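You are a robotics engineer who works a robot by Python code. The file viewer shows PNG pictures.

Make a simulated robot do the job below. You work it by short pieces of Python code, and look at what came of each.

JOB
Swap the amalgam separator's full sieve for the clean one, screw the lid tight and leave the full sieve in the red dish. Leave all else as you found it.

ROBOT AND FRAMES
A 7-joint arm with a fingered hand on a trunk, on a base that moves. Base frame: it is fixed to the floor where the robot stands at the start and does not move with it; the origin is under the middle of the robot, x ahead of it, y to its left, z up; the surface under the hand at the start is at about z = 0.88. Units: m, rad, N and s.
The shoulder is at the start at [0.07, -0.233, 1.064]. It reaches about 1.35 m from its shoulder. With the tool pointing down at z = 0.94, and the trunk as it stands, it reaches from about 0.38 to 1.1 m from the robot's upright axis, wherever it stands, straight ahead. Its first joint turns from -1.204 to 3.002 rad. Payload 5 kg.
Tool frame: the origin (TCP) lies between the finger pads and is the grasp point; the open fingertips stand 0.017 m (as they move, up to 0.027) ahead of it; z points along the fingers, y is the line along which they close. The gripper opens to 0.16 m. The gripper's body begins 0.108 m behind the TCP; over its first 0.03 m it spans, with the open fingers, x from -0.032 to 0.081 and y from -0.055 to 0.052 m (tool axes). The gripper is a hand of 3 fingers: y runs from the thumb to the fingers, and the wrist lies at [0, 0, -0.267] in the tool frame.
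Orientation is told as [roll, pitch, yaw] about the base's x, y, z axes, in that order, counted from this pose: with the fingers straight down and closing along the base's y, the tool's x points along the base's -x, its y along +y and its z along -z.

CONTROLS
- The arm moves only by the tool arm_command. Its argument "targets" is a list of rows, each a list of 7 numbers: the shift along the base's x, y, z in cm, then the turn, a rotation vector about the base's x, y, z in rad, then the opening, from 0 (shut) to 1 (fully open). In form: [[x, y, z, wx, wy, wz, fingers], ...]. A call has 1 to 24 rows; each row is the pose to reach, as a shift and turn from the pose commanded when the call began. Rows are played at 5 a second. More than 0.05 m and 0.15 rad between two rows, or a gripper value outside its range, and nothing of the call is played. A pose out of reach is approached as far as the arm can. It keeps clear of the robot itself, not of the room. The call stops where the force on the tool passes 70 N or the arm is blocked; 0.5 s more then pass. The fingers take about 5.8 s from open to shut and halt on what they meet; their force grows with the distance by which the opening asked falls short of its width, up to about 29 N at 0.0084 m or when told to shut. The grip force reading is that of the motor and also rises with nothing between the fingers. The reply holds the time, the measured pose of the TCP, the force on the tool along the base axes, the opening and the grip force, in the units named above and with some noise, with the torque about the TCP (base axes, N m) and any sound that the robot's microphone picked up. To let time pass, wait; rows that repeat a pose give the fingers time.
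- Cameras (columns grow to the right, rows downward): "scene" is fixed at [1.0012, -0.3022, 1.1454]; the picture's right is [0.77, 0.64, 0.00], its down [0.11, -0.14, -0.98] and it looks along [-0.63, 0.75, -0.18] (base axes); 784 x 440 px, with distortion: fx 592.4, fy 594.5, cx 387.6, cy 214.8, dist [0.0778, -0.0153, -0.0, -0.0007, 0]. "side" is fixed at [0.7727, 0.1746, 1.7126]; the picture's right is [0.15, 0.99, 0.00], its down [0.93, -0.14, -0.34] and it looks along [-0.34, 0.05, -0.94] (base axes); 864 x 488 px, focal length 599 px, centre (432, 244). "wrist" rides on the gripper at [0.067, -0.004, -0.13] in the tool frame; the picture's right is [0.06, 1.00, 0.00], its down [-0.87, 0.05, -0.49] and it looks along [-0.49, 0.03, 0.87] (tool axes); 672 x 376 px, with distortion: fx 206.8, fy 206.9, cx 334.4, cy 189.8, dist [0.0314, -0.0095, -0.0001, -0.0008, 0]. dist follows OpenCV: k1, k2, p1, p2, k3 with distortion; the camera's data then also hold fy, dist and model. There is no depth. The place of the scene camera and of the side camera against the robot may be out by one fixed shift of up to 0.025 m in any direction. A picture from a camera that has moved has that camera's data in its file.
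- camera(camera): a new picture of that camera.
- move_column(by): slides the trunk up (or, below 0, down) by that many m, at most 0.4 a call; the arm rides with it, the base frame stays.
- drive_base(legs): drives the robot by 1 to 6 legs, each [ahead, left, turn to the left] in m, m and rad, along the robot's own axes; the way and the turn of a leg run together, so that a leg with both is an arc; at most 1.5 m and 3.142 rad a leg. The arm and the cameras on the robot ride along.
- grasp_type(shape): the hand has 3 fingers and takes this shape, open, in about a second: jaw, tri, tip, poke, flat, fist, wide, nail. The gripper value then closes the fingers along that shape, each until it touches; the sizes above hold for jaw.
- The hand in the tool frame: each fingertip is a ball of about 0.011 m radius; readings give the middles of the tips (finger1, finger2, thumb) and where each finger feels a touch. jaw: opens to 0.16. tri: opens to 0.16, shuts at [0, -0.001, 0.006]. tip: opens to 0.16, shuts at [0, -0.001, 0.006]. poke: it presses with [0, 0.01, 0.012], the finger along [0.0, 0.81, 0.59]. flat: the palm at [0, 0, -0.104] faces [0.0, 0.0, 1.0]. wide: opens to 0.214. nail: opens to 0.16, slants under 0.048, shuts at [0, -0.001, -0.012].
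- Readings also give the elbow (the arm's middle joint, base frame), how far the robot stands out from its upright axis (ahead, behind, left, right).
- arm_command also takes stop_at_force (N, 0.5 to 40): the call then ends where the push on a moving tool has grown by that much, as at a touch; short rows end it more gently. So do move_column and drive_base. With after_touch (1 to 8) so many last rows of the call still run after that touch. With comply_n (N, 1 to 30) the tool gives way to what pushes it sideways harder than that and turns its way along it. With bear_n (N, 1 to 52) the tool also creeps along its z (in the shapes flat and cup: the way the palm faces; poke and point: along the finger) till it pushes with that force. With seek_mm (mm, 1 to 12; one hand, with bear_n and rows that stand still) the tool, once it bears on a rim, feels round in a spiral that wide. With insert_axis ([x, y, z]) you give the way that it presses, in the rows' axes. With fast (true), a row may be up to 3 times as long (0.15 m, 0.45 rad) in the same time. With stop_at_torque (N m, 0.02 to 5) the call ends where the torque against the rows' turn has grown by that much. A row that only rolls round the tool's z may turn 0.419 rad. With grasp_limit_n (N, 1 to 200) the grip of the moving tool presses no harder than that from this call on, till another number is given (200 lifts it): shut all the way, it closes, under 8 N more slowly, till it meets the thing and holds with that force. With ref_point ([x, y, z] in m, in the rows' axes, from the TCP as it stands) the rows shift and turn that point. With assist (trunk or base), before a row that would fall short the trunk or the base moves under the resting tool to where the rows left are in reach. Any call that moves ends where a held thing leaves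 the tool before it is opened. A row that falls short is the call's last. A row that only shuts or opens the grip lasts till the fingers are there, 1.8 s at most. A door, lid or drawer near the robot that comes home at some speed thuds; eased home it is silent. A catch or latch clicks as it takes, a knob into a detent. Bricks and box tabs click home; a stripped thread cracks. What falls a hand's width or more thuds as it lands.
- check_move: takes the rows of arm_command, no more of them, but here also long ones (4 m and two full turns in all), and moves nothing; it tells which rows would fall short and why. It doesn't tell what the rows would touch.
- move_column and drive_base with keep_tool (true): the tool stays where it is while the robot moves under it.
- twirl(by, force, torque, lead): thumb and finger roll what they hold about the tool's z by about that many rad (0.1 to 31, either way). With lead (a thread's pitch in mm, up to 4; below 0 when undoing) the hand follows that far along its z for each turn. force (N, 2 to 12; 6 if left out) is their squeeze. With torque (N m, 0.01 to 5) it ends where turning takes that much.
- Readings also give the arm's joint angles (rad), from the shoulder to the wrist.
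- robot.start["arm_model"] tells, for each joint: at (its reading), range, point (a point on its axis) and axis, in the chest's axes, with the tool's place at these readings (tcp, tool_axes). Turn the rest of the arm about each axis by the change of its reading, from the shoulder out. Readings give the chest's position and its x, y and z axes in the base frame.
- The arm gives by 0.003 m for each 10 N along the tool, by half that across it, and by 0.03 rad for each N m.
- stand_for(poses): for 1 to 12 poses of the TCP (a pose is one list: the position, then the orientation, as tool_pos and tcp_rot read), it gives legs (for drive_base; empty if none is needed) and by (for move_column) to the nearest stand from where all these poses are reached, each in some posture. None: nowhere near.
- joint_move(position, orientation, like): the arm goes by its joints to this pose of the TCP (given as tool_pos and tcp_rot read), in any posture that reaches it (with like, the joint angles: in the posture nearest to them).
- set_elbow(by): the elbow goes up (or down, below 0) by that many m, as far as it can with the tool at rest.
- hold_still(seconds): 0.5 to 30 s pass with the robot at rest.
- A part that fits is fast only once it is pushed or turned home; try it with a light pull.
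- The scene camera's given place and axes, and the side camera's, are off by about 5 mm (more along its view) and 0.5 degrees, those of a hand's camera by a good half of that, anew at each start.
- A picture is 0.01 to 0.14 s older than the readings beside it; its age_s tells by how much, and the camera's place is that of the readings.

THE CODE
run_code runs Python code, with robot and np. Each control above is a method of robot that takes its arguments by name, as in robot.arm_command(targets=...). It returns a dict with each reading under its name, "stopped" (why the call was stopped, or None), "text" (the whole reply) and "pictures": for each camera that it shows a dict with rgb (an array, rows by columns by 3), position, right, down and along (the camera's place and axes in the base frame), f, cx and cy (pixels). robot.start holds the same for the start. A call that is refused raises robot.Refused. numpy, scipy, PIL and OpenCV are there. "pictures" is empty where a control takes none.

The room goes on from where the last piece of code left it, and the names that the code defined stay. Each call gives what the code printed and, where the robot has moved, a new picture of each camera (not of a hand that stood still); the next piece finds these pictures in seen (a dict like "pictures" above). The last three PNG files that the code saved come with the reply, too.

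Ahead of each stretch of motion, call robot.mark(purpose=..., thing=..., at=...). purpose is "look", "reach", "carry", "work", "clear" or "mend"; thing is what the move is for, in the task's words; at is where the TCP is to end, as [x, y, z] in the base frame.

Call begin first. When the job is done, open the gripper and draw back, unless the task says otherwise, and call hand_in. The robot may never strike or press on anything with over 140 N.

Request:
begin()

```text
The code runs in /workdir/runs/start0.
t: 0.0
tool_pos: [0.531, 0.2492, 1.1211]
tcp_rot: [0.0, 0.001, 0.0]
contact_force: [0.0, 0.0, -0.3]
ft_torque: [0.0, -0.02, 0.02]
gripper_width: 0.1597
grip_force: 0.0
shape: jaw
fingertips: [[0.0152, 0.0906, 0.0069], [-0.0146, 0.0892, 0.0077], [-0.0002, -0.0918, 0.0049]]
joint angles: [2.363, -0.019, -1.576, 1.658, -1.461, 0.784, 1.719]
elbow: [0.4631, -0.1832, 1.4634]
trunk travel left (down, up): [-0.454, 0.486]
robot x, y, heading: [0.0023, -0.0002, 0.001]
stands out: [0.59, 0.28, 0.352, 0.304]
chest position: [0.0041, -0.0014, 1.0627]
chest axes: [[1.0, 0.0, -0.0037], [0.0, 1.0, 0.0008], [0.0037, -0.0008, 1.0]]
at 0 s; pictures: scene, wrist, side
```

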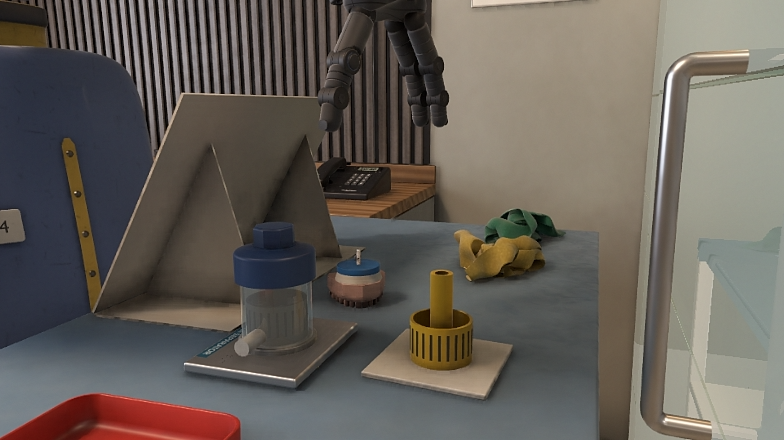

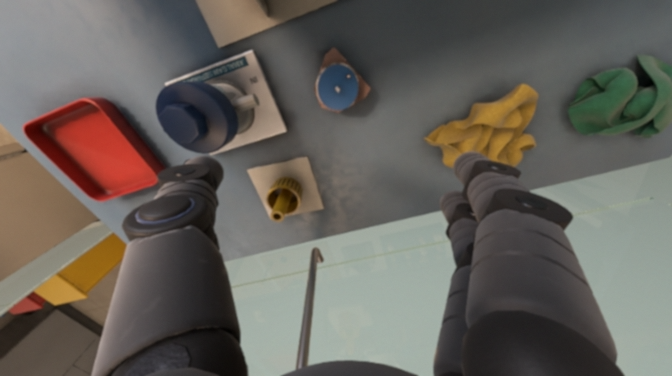

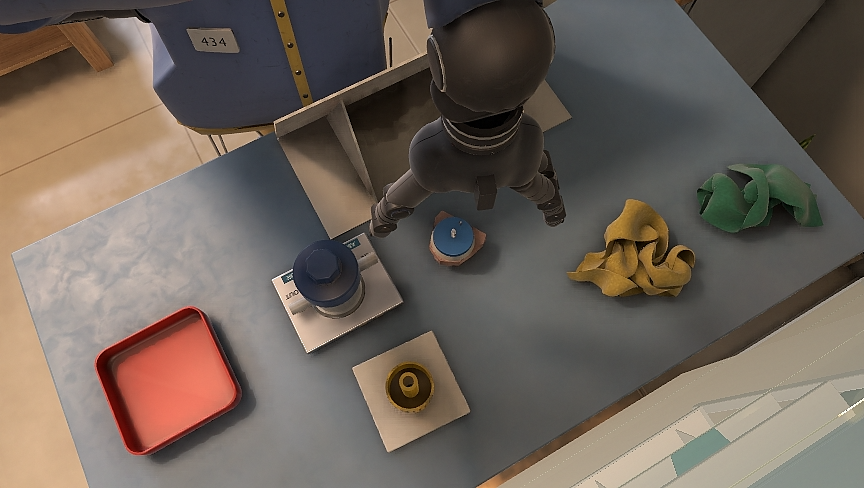

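```python
import cv2
from PIL import Image
S=robot.start
print(S.keys())
for k,p in S['pictures'].items():
    print(k,{a:b for a,b in p.items() if a!='rgb'})
print(S['arm_model'])
def crop(p,x0,y0,x1,y1,s,name):
    im=Image.fromarray(np.asarray(p['rgb']).astype(np.uint8)).crop((x0,y0,x1,y1)).resize(((x1-x0)*s,(y1-y0)*s),Image.BICUBIC)
    im.save(name)
P=S['pictures']
crop(P['scene'],170,200,370,400,5,'a.png')
crop(P['side'],255,210,415,370,6,'b.png')
crop(P['scene'],350,250,530,410,6,'c.png')
```

```text
dict_keys(['stopped', 'text', 't', 'tool_pos', 'tcp_rot', 'contact_force', 'ft_torque', 'gripper_width', 'grip_force', 'shape', 'fingertips', 'joint angles', 'elbow', 'trunk travel left (down, up)', 'robot x, y, heading', 'stands out', 'chest position', 'chest axes', 'pictures', 'arm_model'])
scene {'position': array([ 1.0012, -0.3022,  1.1454]), 'right': array([0.7665, 0.6423, 0.    ]), 'down': array([ 0.1148, -0.137 , -0.9839]), 'along': array([-0.6319,  0.7541, -0.1788]), 'f': 592.4, 'cx': 387.6, 'cy': 214.8, 'fy': 594.5, 'dist': array([ 0.0778, -0.0153, -0.    , -0.0007,  0.    ]), 'model': 'radial', 'age_s': 0.053}
wrist {'position': array([0.4656, 0.2461, 1.2499]), 'right': array([-0.0622,  0.9981,  0.0023]), 'down': array([0.8697, 0.0531, 0.4908]), 'along': array([ 0.4897,  0.0325, -0.8713]), 'f': 206.8, 'cx': 334.4, 'cy': 189.8, 'fy': 206.9, 'dist': array([ 0.0314, -0.0095, -0.0001, -0.0008,  0.    ]), 'model': 'radial', 'age_s': 0.043}
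side {'position': array([0.7727, 0.1746, 1.7126]), 'right': array([0.1488, 0.9889, 0.    ]), 'down': array([ 0.9304, -0.14  , -0.3389]), 'along': array([-0.3351,  0.0504, -0.9408]), 'f': 598.7, 'cx': 432.0, 'cy': 244.0, 'age_s': 0.081}
{'at': [2.36248, -0.0185, -1.57586, 1.65771, -1.46032, 0.78295, 1.7195], 'range': [[-1.15192, 2.96706], [-0.40143, 2.56563], [-2.56563, 2.56563], [0.03491, 2.51327], [-1.46608, 1.46608], [-2.00713, 2.00713], [-3.00197, 3.00197]], 'point': [[0.066, -0.1444, 0.0009], [0.066, -0.2324, 0.001], [0.1839, -0.2291, 0.1213], [0.4587, -0.184, 0.4013], [0.4553, 0.2418, 0.3944], [0.5214, 0.2516, 0.328], [0.5218, 0.2516, 0.273]], 'axis': [[0.0, -1.0, 0.0008], [0.7142, -0.0006, -0.7], [0.6999, 0.0191, 0.714], [-0.7142, 0.0056, 0.6999], [0.6964, 0.1058, 0.7098], [-0.1483, 0.9889, -0.0018], [0.0064, -0.0009, -1.0]], 'slides': [False, False, False, False, False, False, False], 'tcp': [0.5231, 0.2514, 0.0613], 'tool_axes': [[-1.0, -0.0001, -0.0064], [-0.0001, 1.0, -0.0009], [0.0064, -0.0009, -1.0]]}
at 0 s; pictures: a.png, b.png, c.png
```

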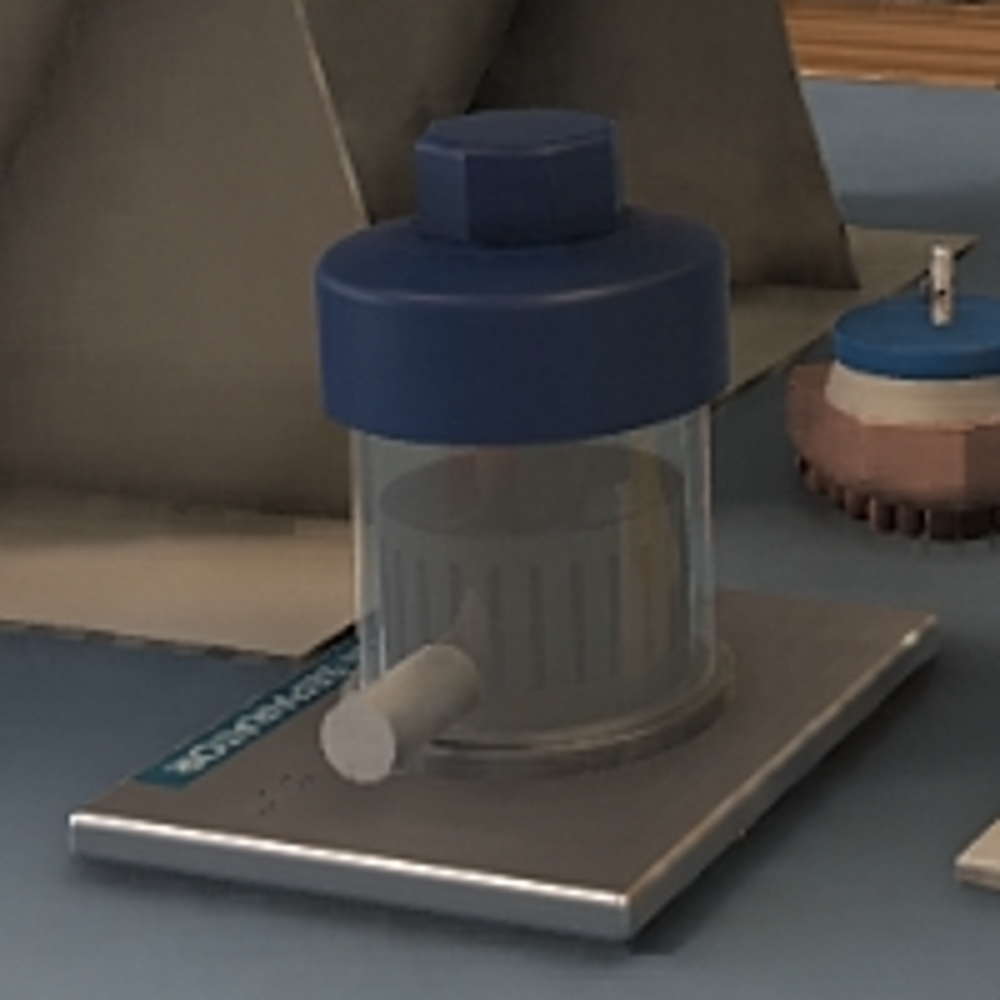

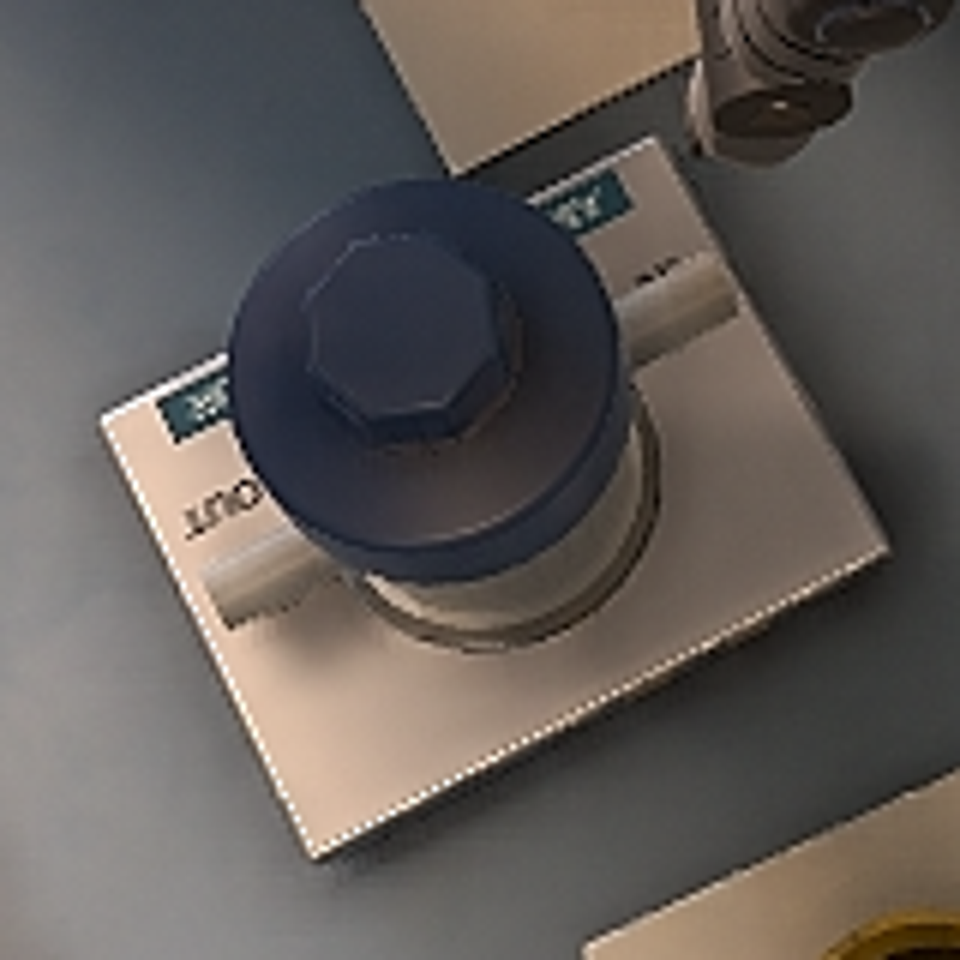

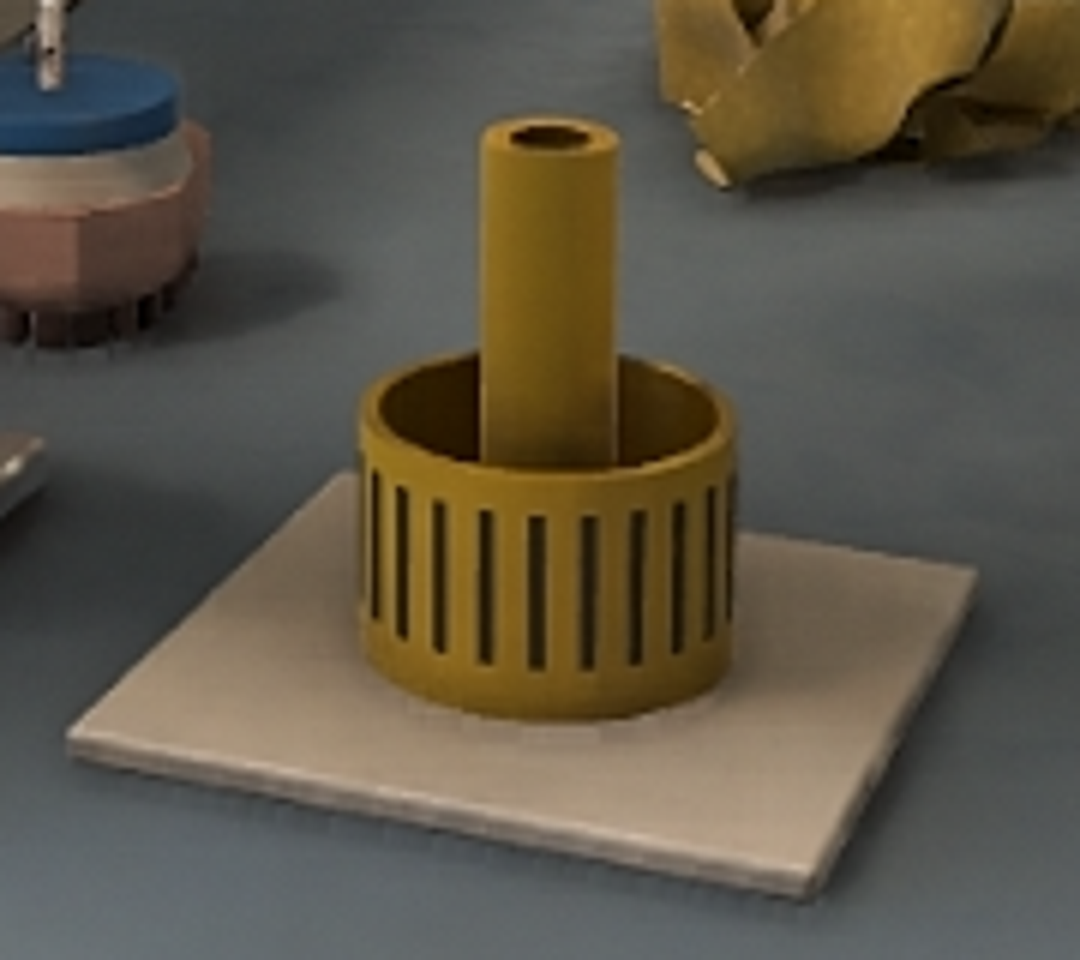

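```python
crop(P['wrist'],140,30,380,240,5,'a.png')
crop(P['side'],340,320,480,460,7,'b.png')
crop(P['side'],350,130,590,290,5,'c.png')
```

```text
at 0 s; pictures: a.png, b.png, c.png
```

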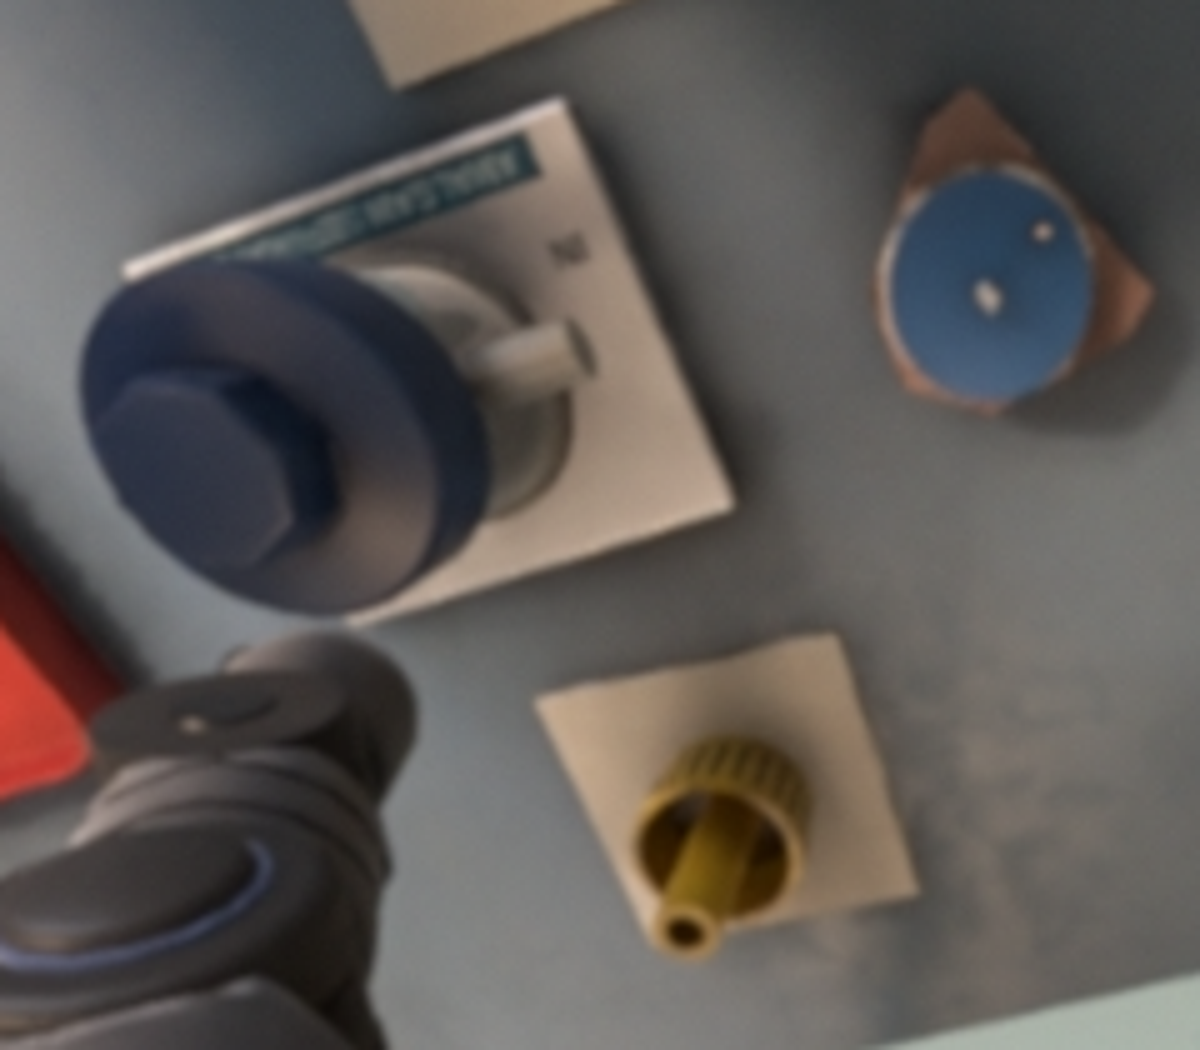

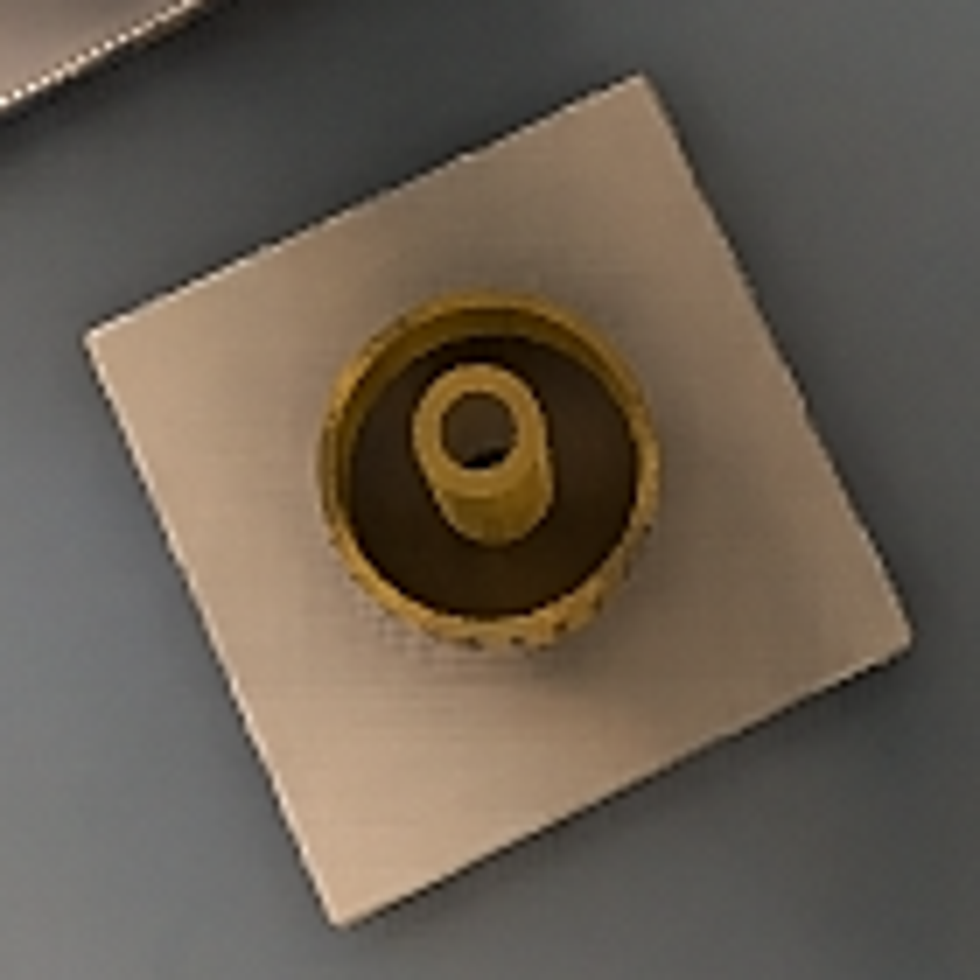

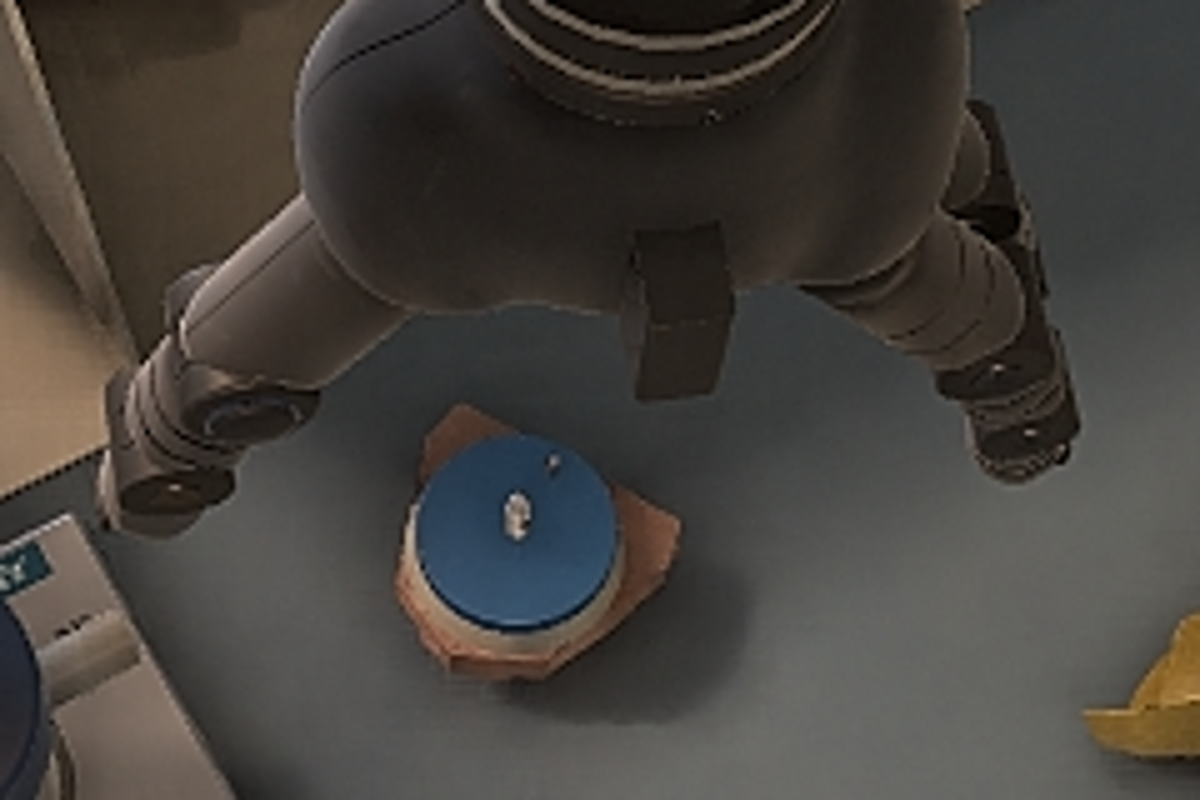

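```python
crop(P['scene'],290,0,490,150,6,'d.png')
crop(P['side'],80,290,260,470,6,'e.png')
crop(P['wrist'],0,70,200,230,6,'f.png')
```

```text
at 0 s; pictures: d.png, e.png, f.png
```

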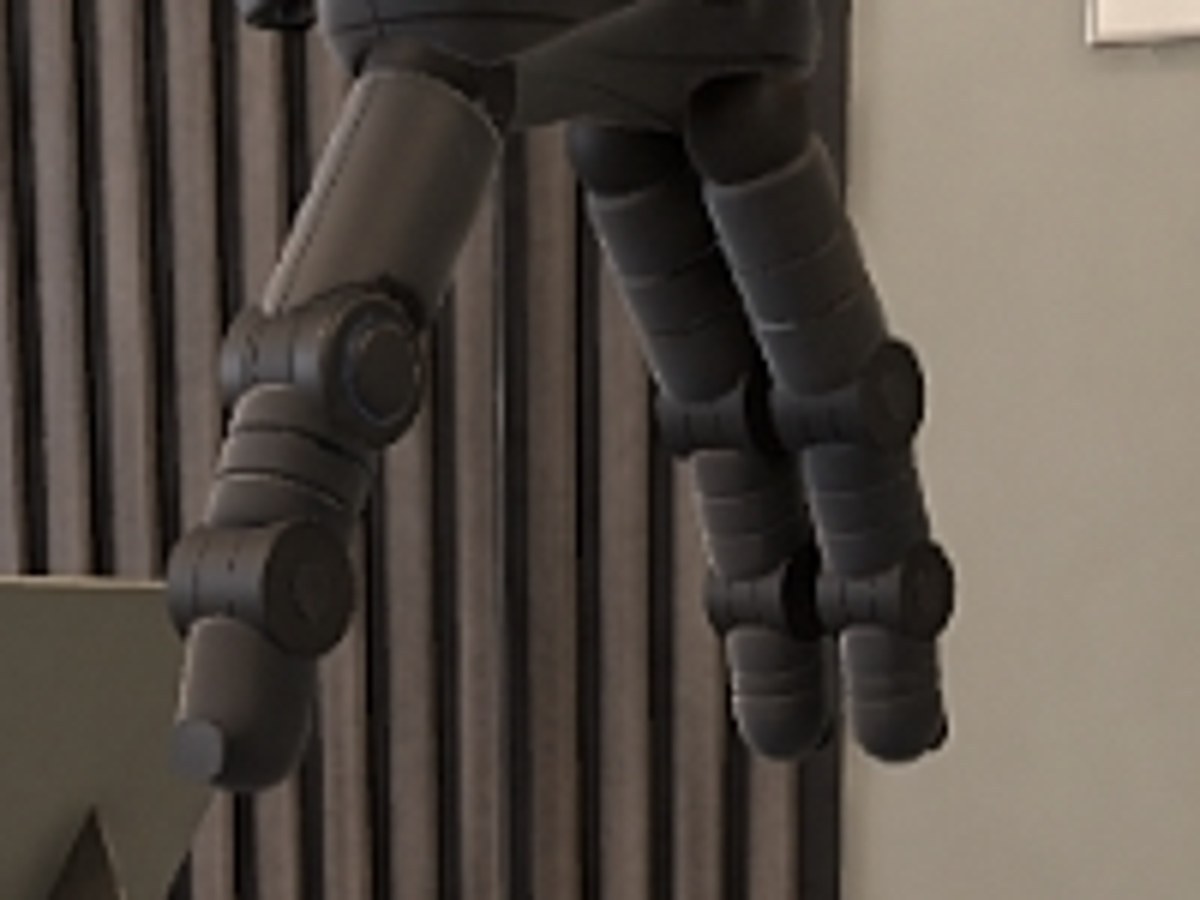

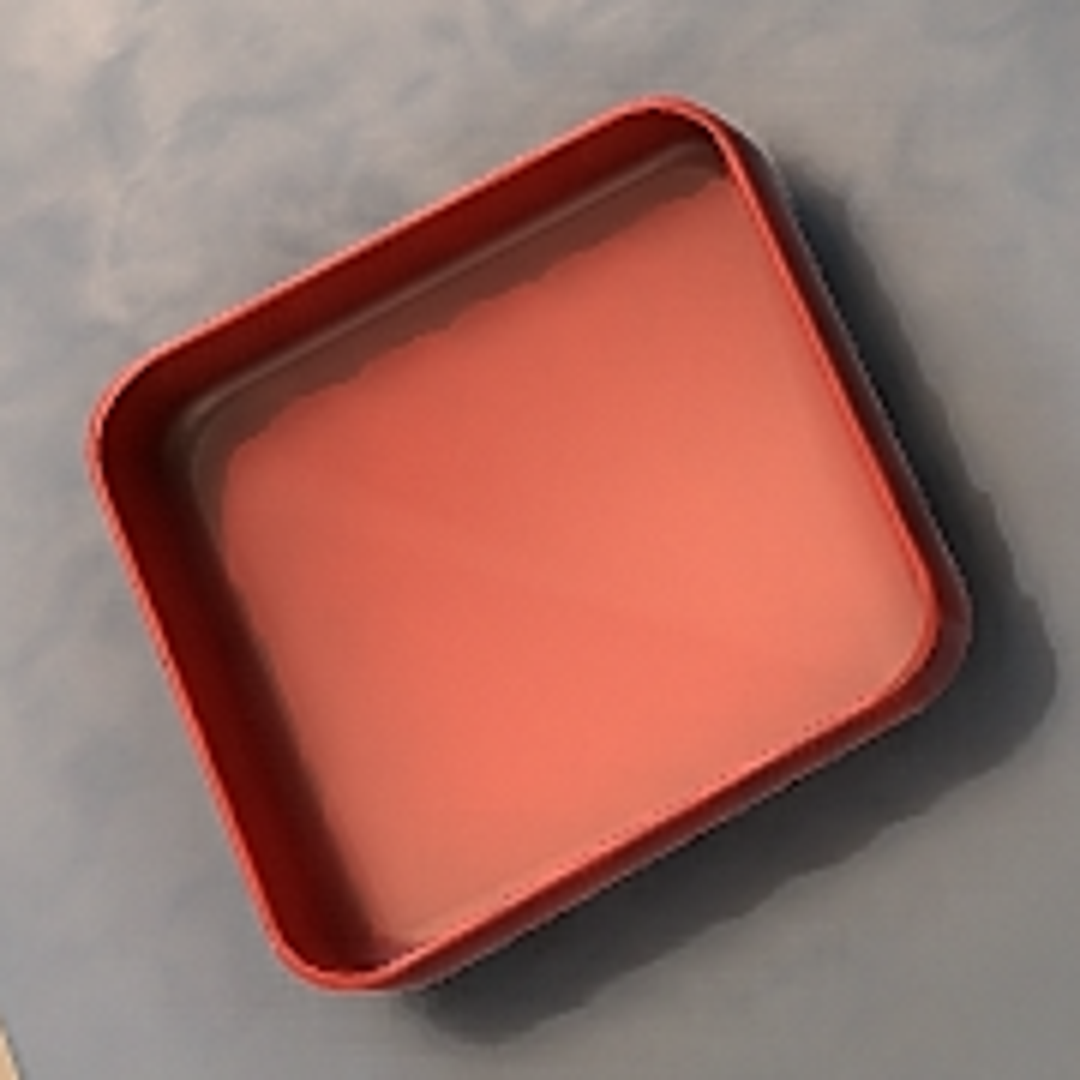

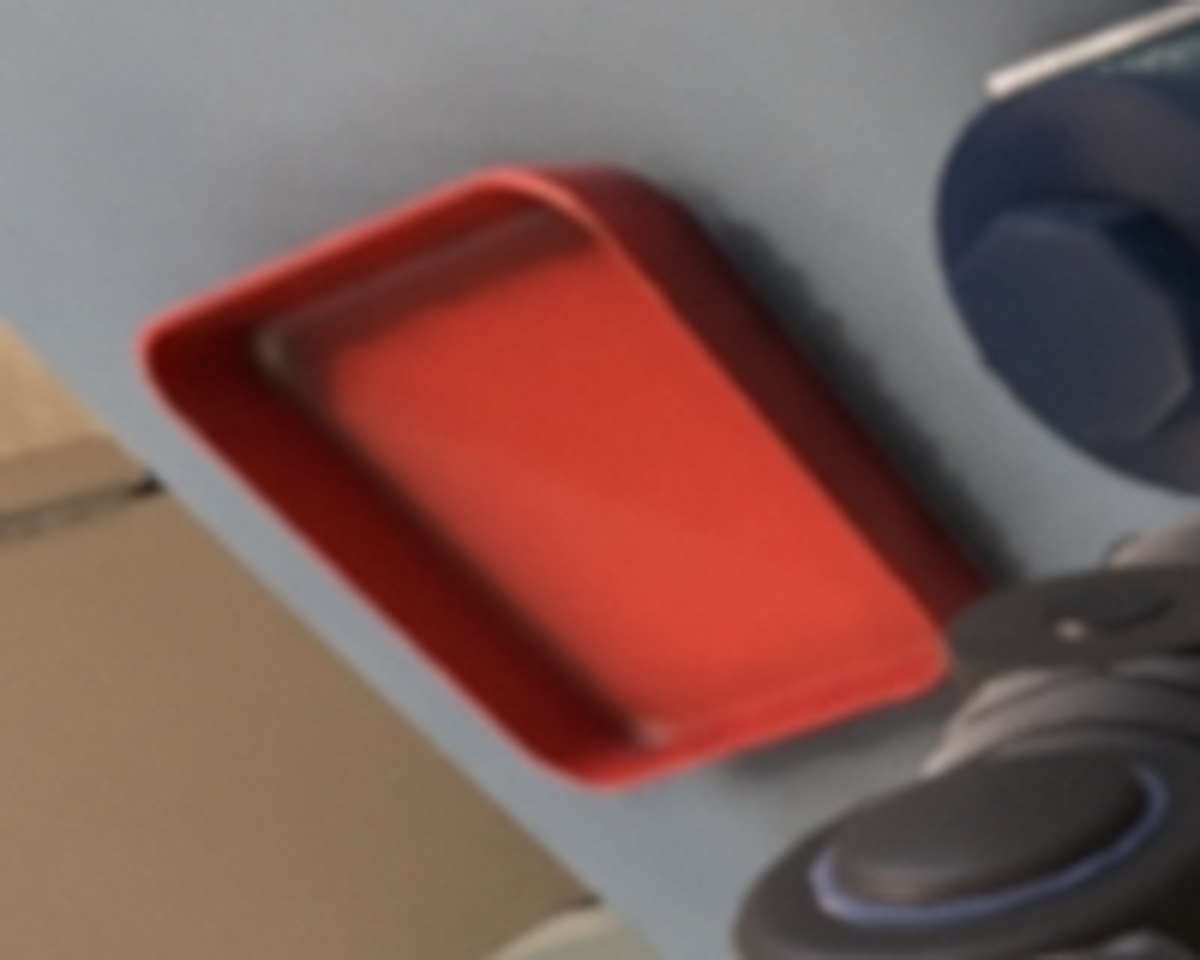

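```python
from scipy.spatial.transform import Rotation as R
from scipy.optimize import least_squares
np.set_printoptions(precision=4,suppress=True,linewidth=160)
def camR(p):
    M=np.array([p['right'],p['down'],p['along']]).T
    u,s,vt=np.linalg.svd(M); return u@vt
def proj(p,X,dp=np.zeros(3),dr=np.zeros(3)):
    X=np.atleast_2d(X)
    Rc=camR(p)@R.from_rotvec(dr).as_matrix()
    Y=(X-(np.array(p['position'])+dp))@Rc
    x=Y[:,0]/Y[:,2]; y=Y[:,1]/Y[:,2]
    d=p.get('dist',np.zeros(5)); r2=x*x+y*y
    k=1+d[0]*r2+d[1]*r2*r2+d[4]*r2**3
    xd=x*k+2*d[2]*x*y+d[3]*(r2+2*x*x); yd=y*k+d[2]*(r2+2*y*y)+2*d[3]*x*y
    return np.stack([p['f']*xd+p['cx'],p.get('fy',p['f'])*yd+p['cy']],1)
def c(o,u,v): return np.array([o[0]+u/o[2],o[1]+v/o[2]])
sa=(170,200,5); sc=(350,250,6); sd=(290,0,6); db=(255,210,6); dp_=(340,320,7); dc=(350,130,5); wa=(140,30,5)
obs={
'A':dict(scene=c(sa,72,817),side=c(db,100,418),wrist=c(wa,123,268)),
'B':dict(scene=c(sa,628,900),side=c(db,313,857)),
'C':dict(scene=c(sa,937,617),side=c(db,888,548),wrist=c(wa,733,505)),
'D':dict(side=c(db,653,137),wrist=c(wa,562,97)),
'P1':dict(scene=c(sc,68,738),side=c(dp_,84,337),wrist=c(wa,536,700)),
'P2':dict(scene=c(sc,812,878),side=c(dp_,335,925)),
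'P3':dict(scene=c(sc,977,568),side=c(dp_,912,640),wrist=c(wa,918,890)),
'P4':dict(scene=c(sc,338,473),side=c(dp_,642,73),wrist=c(wa,835,632)),
'stem':dict(scene=c(sc,550,135),side=c(dp_,478,429),wrist=c(wa,686,930)),
'knob':dict(scene=c(sa,518,132),side=c(db,403,325),wrist=c(wa,195,477)),
'brk':dict(scene=c(sa,300,657),side=c(db,453,175),wrist=c(wa,397,90)),
'pin':dict(scene=c(sa,941,248),side=c(dc,516,503),wrist=c(wa,988,298)),
}
T0=np.array(S['tool_pos'])
def tipw(t): return T0+np.array([-t[0],t[1],-t[2]])
ft=[tipw(t) for t in S['fingertips']]
fix=[(ft[0],'scene',c(sd,780,712)),(ft[1],'scene',c(sd,890,712)),(ft[2],'scene',c(sd,245,728))]
names=list(obs); cams=['scene','side','wrist']
def unpack(x):
    sh=x[:3]; cp={}
    for i,k in enumerate(cams):
        cp[k]=(x[3+6*i:6+6*i]+(sh if k!='wrist' else 0),x[6+6*i:9+6*i])
    return cp,x[21:].reshape(-1,3)
def res(x):
    cp,X=unpack(x); r=[x[:3]/0.015]
    for i,k in enumerate(cams):
        s=0.5 if k=='wrist' else 1
        r+= [x[3+6*i:6+6*i]/(0.004*s),x[6+6*i:9+6*i]/(0.007*s)]
    for n,Xi in zip(names,X):
        for k,uv in obs[n].items(): r.append((proj(P[k],Xi,*cp[k])[0]-uv)/0.5)
    for Xi,k,uv in fix: r.append((proj(P[k],Xi,*cp[k])[0]-uv)/1.0)
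    return np.concatenate(r)
x0=np.concatenate([np.zeros(21),np.tile([0.6,0.1,0.9],len(names))])
sol=least_squares(res,x0); CP,X=unpack(sol.x)
print(sol.cost,CP)
for n,Xi in zip(names,X): print(n,Xi,[ (k,proj(P[k],Xi,*CP[k])[0]-uv) for k,uv in obs[n].items()])
for Xi,k,uv in fix: print(proj(P[k],Xi,*CP[k])[0]-uv)
print([ (proj(P['side'],f,*CP['side'])[0]-[350,130])*5 for f in ft])
print([ (proj(P['wrist'],f,*CP['wrist'])[0]) for f in ft])
```

```text
6.575691020822673 {'scene': (array([-0.0062,  0.0017, -0.0102]), array([-0.0063, -0.0001,  0.005 ])), 'side': (array([-0.0073,  0.0013, -0.0067]), array([-0.0021,  0.0027, -0.0026])), 'wrist': (array([-0.0011, -0.0013, -0.001 ]), array([ 0.0015, -0.0017,  0.0003]))}
A [ 0.4966 -0.0113  0.8892] [('scene', array([ 0.0653, -0.0264])), ('side', array([-0.2069,  0.0095])), ('wrist', array([ 0.1163, -0.0747]))]
B [0.6077 0.0309 0.8896] [('scene', array([-0.1208, -0.0301])), ('side', array([0.1405, 0.1248]))]
C [0.5555 0.169  0.8892] [('scene', array([-0.2006, -0.0809])), ('side', array([0.0532, 0.2456])), ('wrist', array([ 0.1513, -0.0558]))]
D [0.4436 0.1256 0.8855] [('side', array([-0.0658, -0.0435])), ('wrist', array([0.0549, 0.0318]))]
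P1 [0.6358 0.0882 0.8834] [('scene', array([0.1417, 0.0231])), ('side', array([ 0.0485, -0.0623])), ('wrist', array([-0.2448, -0.1163]))]
P2 [0.75   0.1231 0.8838] [('scene', array([0.0115, 0.0008])), ('side', array([-0.0106, -0.0135]))]
P3 [0.7153 0.2375 0.8843] [('scene', array([-0.0429,  0.1179])), ('side', array([ 0.0235, -0.1764])), ('wrist', array([0.017 , 0.3637]))]
P4 [0.6007 0.2026 0.8837] [('scene', array([ 0.27  , -0.0723])), ('side', array([-0.1931,  0.0173])), ('wrist', array([-0.0288, -0.3187]))]
stem [0.6752 0.1632 0.9719] [('scene', array([0.0123, 0.1251])), ('side', array([ 0.1478, -0.1753])), ('wrist', array([-0.2101,  0.2167]))]
knob [0.5263 0.0783 1.0127] [('scene', array([ 0.0327, -0.1075])), ('side', array([-0.5536, -0.1912])), ('wrist', array([0.4064, 0.0682]))]
brk [0.4449 0.0764 0.881 ] [('scene', array([0.037 , 0.0425])), ('side', array([0.2944, 0.1359])), ('wrist', array([-0.2792, -0.1067]))]
pin [0.483  0.2501 0.9482] [('scene', array([-0.1014, -0.057 ])), ('side', array([0.368 , 0.1682])), ('wrist', array([-0.2613, -0.1253]))]
[ 0.2834 -0.0045]
[-0.2459  0.9279]
[-0.5065 -0.4521]
[array([979.1988, 313.0371]), array([1001.4744,  441.4107]), array([150.6192, 489.8362])]
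[array([465.8842, 166.496 ]), array([448.9803, 201.8148]), array([202.9559, 173.2979])]
at 0 s; pictures: none, as the robot has not moved
```

```python
from PIL import ImageDraw
def cpk(k,p):
    if k!='wrist': return CP[k]
    Rw0=camR(P['wrist']); 
    return (camR(p)@(Rw0.T@CP[k][0]),CP[k][1])
def pr(k,p,X): return proj(p,X,*cpk(k,p))
def circ(cx,cy,z,r,n=60):
    a=np.linspace(0,2*np.pi,n+1); return np.stack([cx+r*np.cos(a),cy+r*np.sin(a),np.full(n+1,z)],1)
def over(k,p,box,s,curves,name,gain=1.0):
    x0,y0,x1,y1=box
    a=np.clip(np.asarray(p['rgb']).astype(float)*gain,0,255).astype(np.uint8)
    im=Image.fromarray(a).crop(box).resize(((x1-x0)*s,(y1-y0)*s),Image.BICUBIC); d=ImageDraw.Draw(im)
    for C in curves:
        uv=(pr(k,p,C)-[x0,y0])*s
        for u,v in uv: d.ellipse((u-1.2,v-1.2,u+1.2,v+1.2),fill=(0,255,0))
    im.save(name)
def onz(k,p,uv,z):
    f=lambda q: pr(k,p,[q[0],q[1],z])[0]-uv
    return np.append(least_squares(f,[0.6,0.1]).x,z)
J=np.array([0.5262,0.0786]); CS=np.array([0.6752,0.1632])
cur=[circ(*J,1.0127,0.021),circ(*J,0.9927,0.0405),circ(*J,0.963,0.0405),circ(*J,0.8893,0.038),circ(*J,0.94,0.031)]
over('scene',P['scene'],(210,210,340,370),7,cur,'a.png',1.4)
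over('side',P['side'],(275,225,385,335),9,cur,'b.png',1.4)
cur=[circ(*CS,0.9719,0.0115),circ(*CS,0.926,0.031),circ(*CS,0.884,0.031)]
over('scene',P['scene'],(390,260,490,380),9,cur,'c.png',1.4)
de=(80,290,6)
for uv in [(90,430),(680,95),(940,630),(330,990)]: print(onz('side',P['side'],c(de,*uv),0.91))
print('knob verts')
for uv in [(303,305),(345,243),(412,235),(478,275),(497,343),(452,404),(377,417),(315,375)]:
    q=onz('side',P['side'],c(db,*uv),1.0127); print(q,np.linalg.norm(q[:2]-J),np.degrees(np.arctan2(q[1]-J[1],q[0]-J[0])))
def tri(d,pics):
    f=lambda q: np.concatenate([pr(k,pics[k],q)[0]-np.array(uv) for k,uv in d.items()])
    s=least_squares(f,[0.6,0.1,0.95]); return s.x,s.fun
print('bracket top',tri(dict(scene=(182,94),side=(275,123)),P))
print('bracket foot',tri(dict(scene=(92,314),side=(278,140)),P))
print('dish corner',tri(dict(scene=(92,394),side=c(de,680,100),wrist=c((0,70,6),520,175)),P))
print('handle low',tri(dict(scene=(650,420),wrist=(315,251)),P))
```

```text
[ 0.582  -0.2427  0.91  ]
[ 0.525  -0.1137  0.91  ]
[ 0.6524 -0.06    0.91  ]
[ 0.7072 -0.1886  0.91  ]
knob verts
[0.5194 0.0593 1.0127] 0.02045048842763818 -109.3236549068979
[0.5074 0.0688 1.0127] 0.02121079384577402 -152.4657789528431
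[0.5077 0.0825 1.0127] 0.01893389083977488 168.24324399879302
[0.5182 0.095  1.0127] 0.01821920540094511 115.97447435075584
[0.5332 0.0974 1.0127] 0.020093386971568046 69.52704919222519
[0.5447 0.0873 1.0127] 0.020430835011370392 25.114219166581265
[0.5452 0.0722 1.0127] 0.02007104074530065 -18.731766918935964
[0.5346 0.0605 1.0127] 0.01990904749200893 -65.04467144072733
bracket top (array([0.4057, 0.0609, 1.1441]), array([ 0.1229,  0.0556, -0.1223, -0.071 ]))
bracket foot (array([0.2663, 0.0076, 0.8808]), array([ 1.2532,  0.5824, -1.5775, -0.9386]))
dish corner (array([ 0.5266, -0.1114,  0.9107]), array([-4.1143, -2.306 ,  1.5382, -0.0768,  4.363 ,  2.4948]))
handle low (array([0.8584, 0.2177, 0.8619]), array([ 0.4834, -0.3687, -0.8098, -1.5652]))
at 0 s; pictures: a.png, b.png, c.png
```

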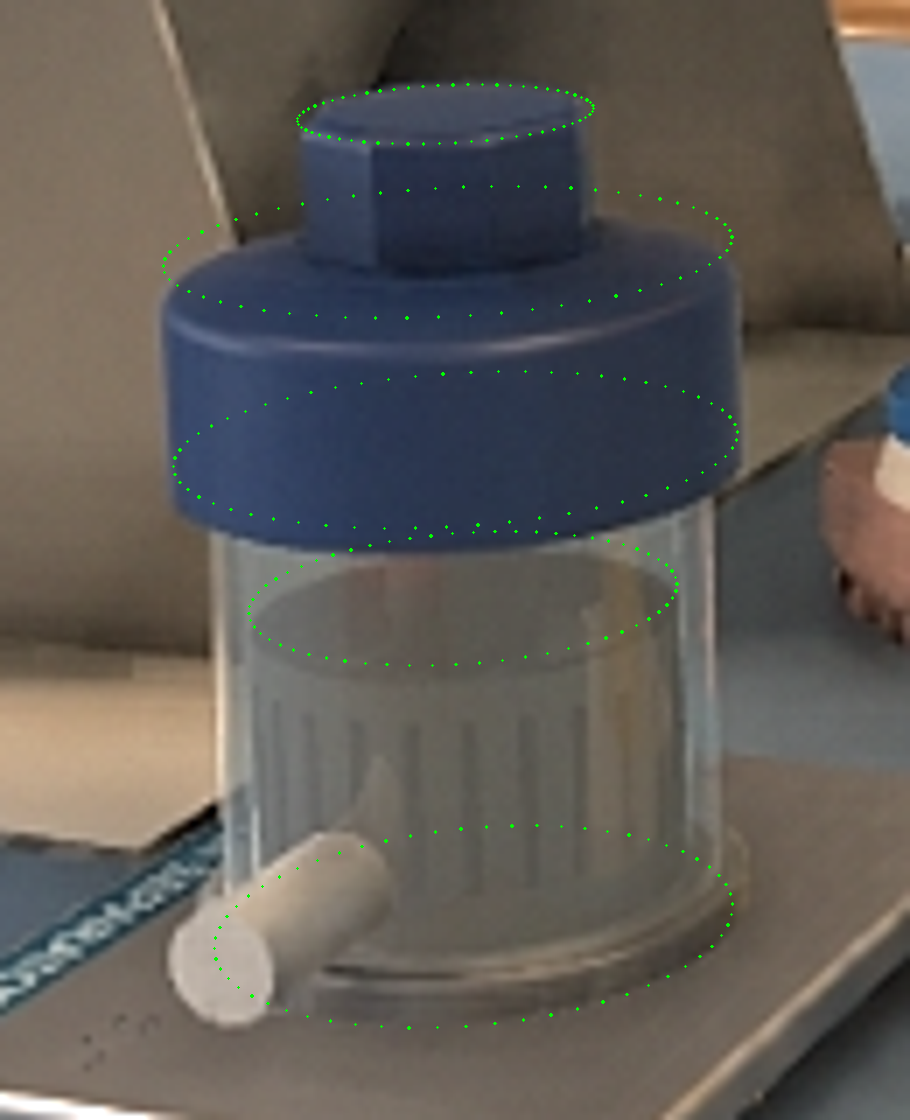

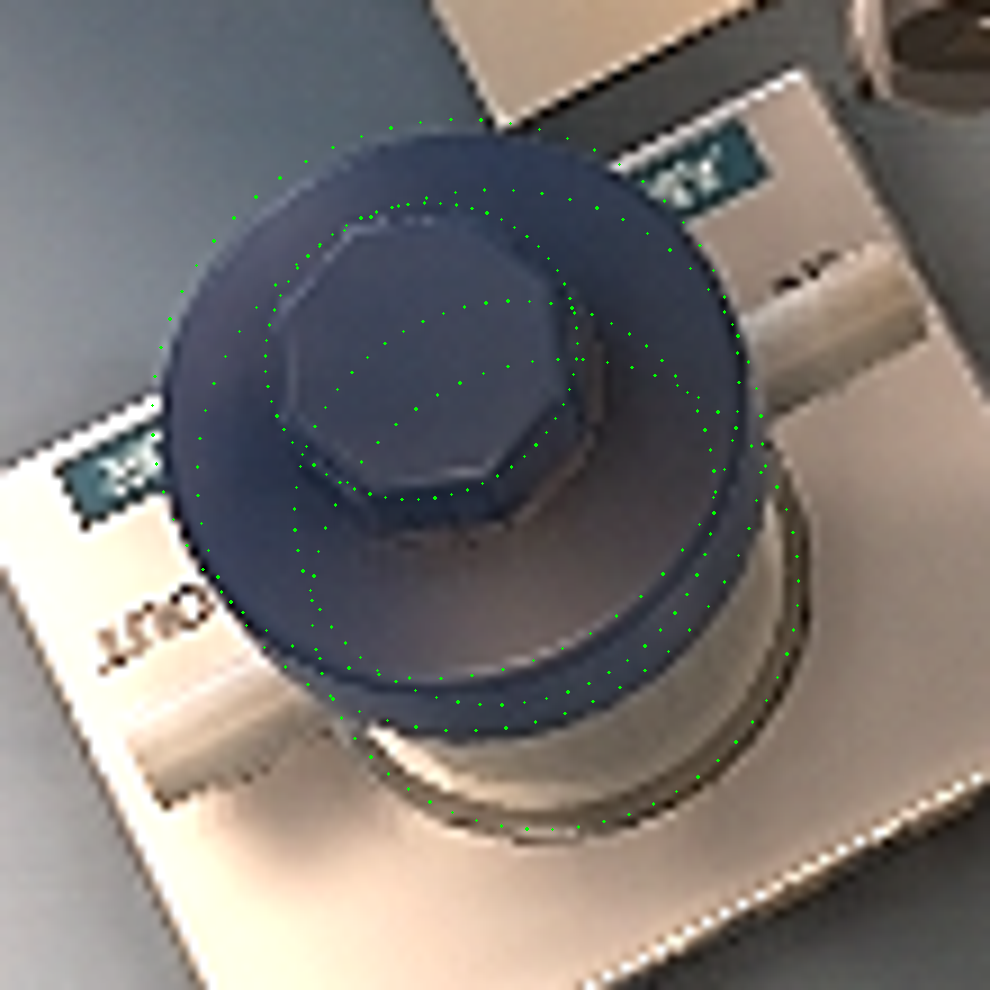

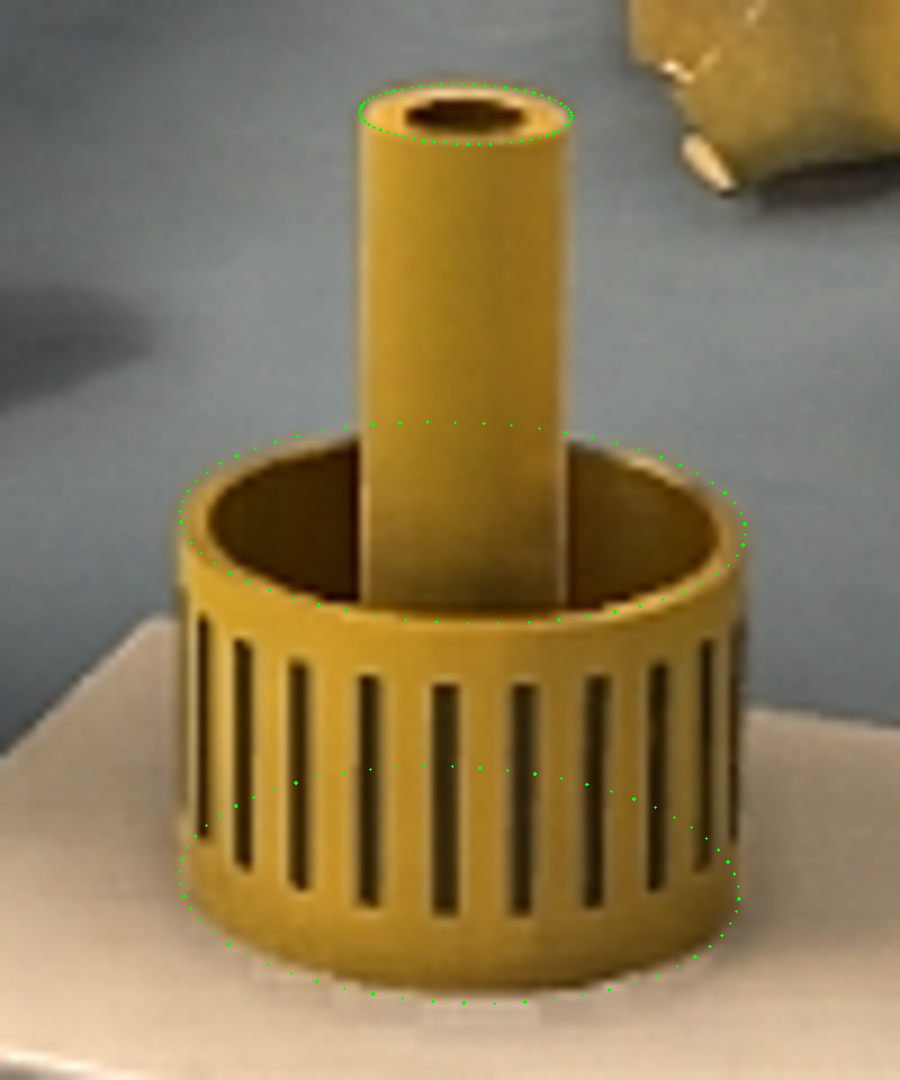

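```python
J=np.array([0.5264,0.0786])
d=(np.array([*J,0.981])-T0)*100
for y0 in (-0.8,-1.0,-1.2,-1.4,-1.6):
    rows=[[d[0],d[1],d[2]+7,0,0,y0,0.66],[*d,0,0,y0,0.66]]
    print(y0,robot.check_move(targets=rows)['text'])
y0=-1.2
rows=[[d[0],d[1],d[2]+7,0,0,y0,0.66],[*d,0,0,y0,0.66]]+[[*d,0,0,y0+0.4*i,0.66] for i in range(1,18)]
print(robot.check_move(targets=rows))
for uv in [(480,485),(864,262),(12,255),(90,487)]: print(onz('side',P['side'],np.array(uv),0.88))
print(onz('side',P['side'],np.array((428,56)),1.144))
```

```text
-0.8 every row is in reach
fingertips at the last pose, as now bent (base frame): [[0.58, 0.153, 0.974], [0.601, 0.132, 0.974], [0.46, 0.016, 0.976]]
-1.0 every row is in reach
fingertips at the last pose, as now bent (base frame): [[0.593, 0.141, 0.974], [0.61, 0.116, 0.974], [0.448, 0.03, 0.976]]
-1.2 would fall short: row 2 (row 2: joint 5, 7 at its end (1 is at the shoulder); short by 0.036 m and 0.0 rad; another posture of the arm reaches the last pose; with assist the robot looks for a place from which the rows are in reach)
fingertips at the last pose, as now bent (base frame): [[0.604, 0.126, 0.974], [0.615, 0.098, 0.974], [0.44, 0.046, 0.976]]
-1.4 would fall short: row 1, 2 (row 1: joint 5, 7 at its end (1 is at the shoulder); short by 0.023 m and 0.175 rad; another posture of the arm reaches the last pose; with assist the robot looks for a place from which the rows are in reach)
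fingertips at the last pose, as now bent (base frame): [[0.612, 0.11, 0.974], [0.617, 0.08, 0.974], [0.435, 0.064, 0.976]]
-1.6 would fall short: row 1, 2 (row 1: joint 5, 7 at its end (1 is at the shoulder); short by 0.042 m and 0.367 rad; another posture of the arm reaches the last pose; with assist the robot looks for a place from which the rows are in reach)
fingertips at the last pose, as now bent (base frame): [[0.616, 0.092, 0.974], [0.615, 0.062, 0.974], [0.434, 0.083, 0.976]]
{'stopped': None, 'text': 'would fall short: row 2, 19 (row 2: joint 5, 7 at its end (1 is at the shoulder); short by 0.036 m and 0.0 rad; another posture of the arm reaches the last pose; with assist the robot looks for a place from which the rows are in reach)\nfingertips at the last pose, as now bent (base frame): [[0.571, 0.159, 0.974], [0.594, 0.14, 0.974], [0.468, 0.008, 0.976]]', 'would fall short': 'row 2, 19 (row 2: joint 5, 7 at its end (1 is at the shoulder); short by 0.036 m and 0.0 rad; another posture of the arm reaches the last pose; with assist the robot looks for a place from which the rows are in reach)', 'fingertips at the last pose, as now bent (base frame)': [[0.571, 0.159, 0.974], [0.594, 0.14, 0.974], [0.468, 0.008, 0.976]], 'pictures': {}}
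[0.8068 0.2347 0.88  ]
[0.5927 0.8392 0.88  ]
[ 0.4012 -0.3835  0.88  ]
[ 0.7357 -0.2584  0.88  ]
[0.3444 0.236  1.144 ]
at 0 s; pictures: scene, wrist, side
```

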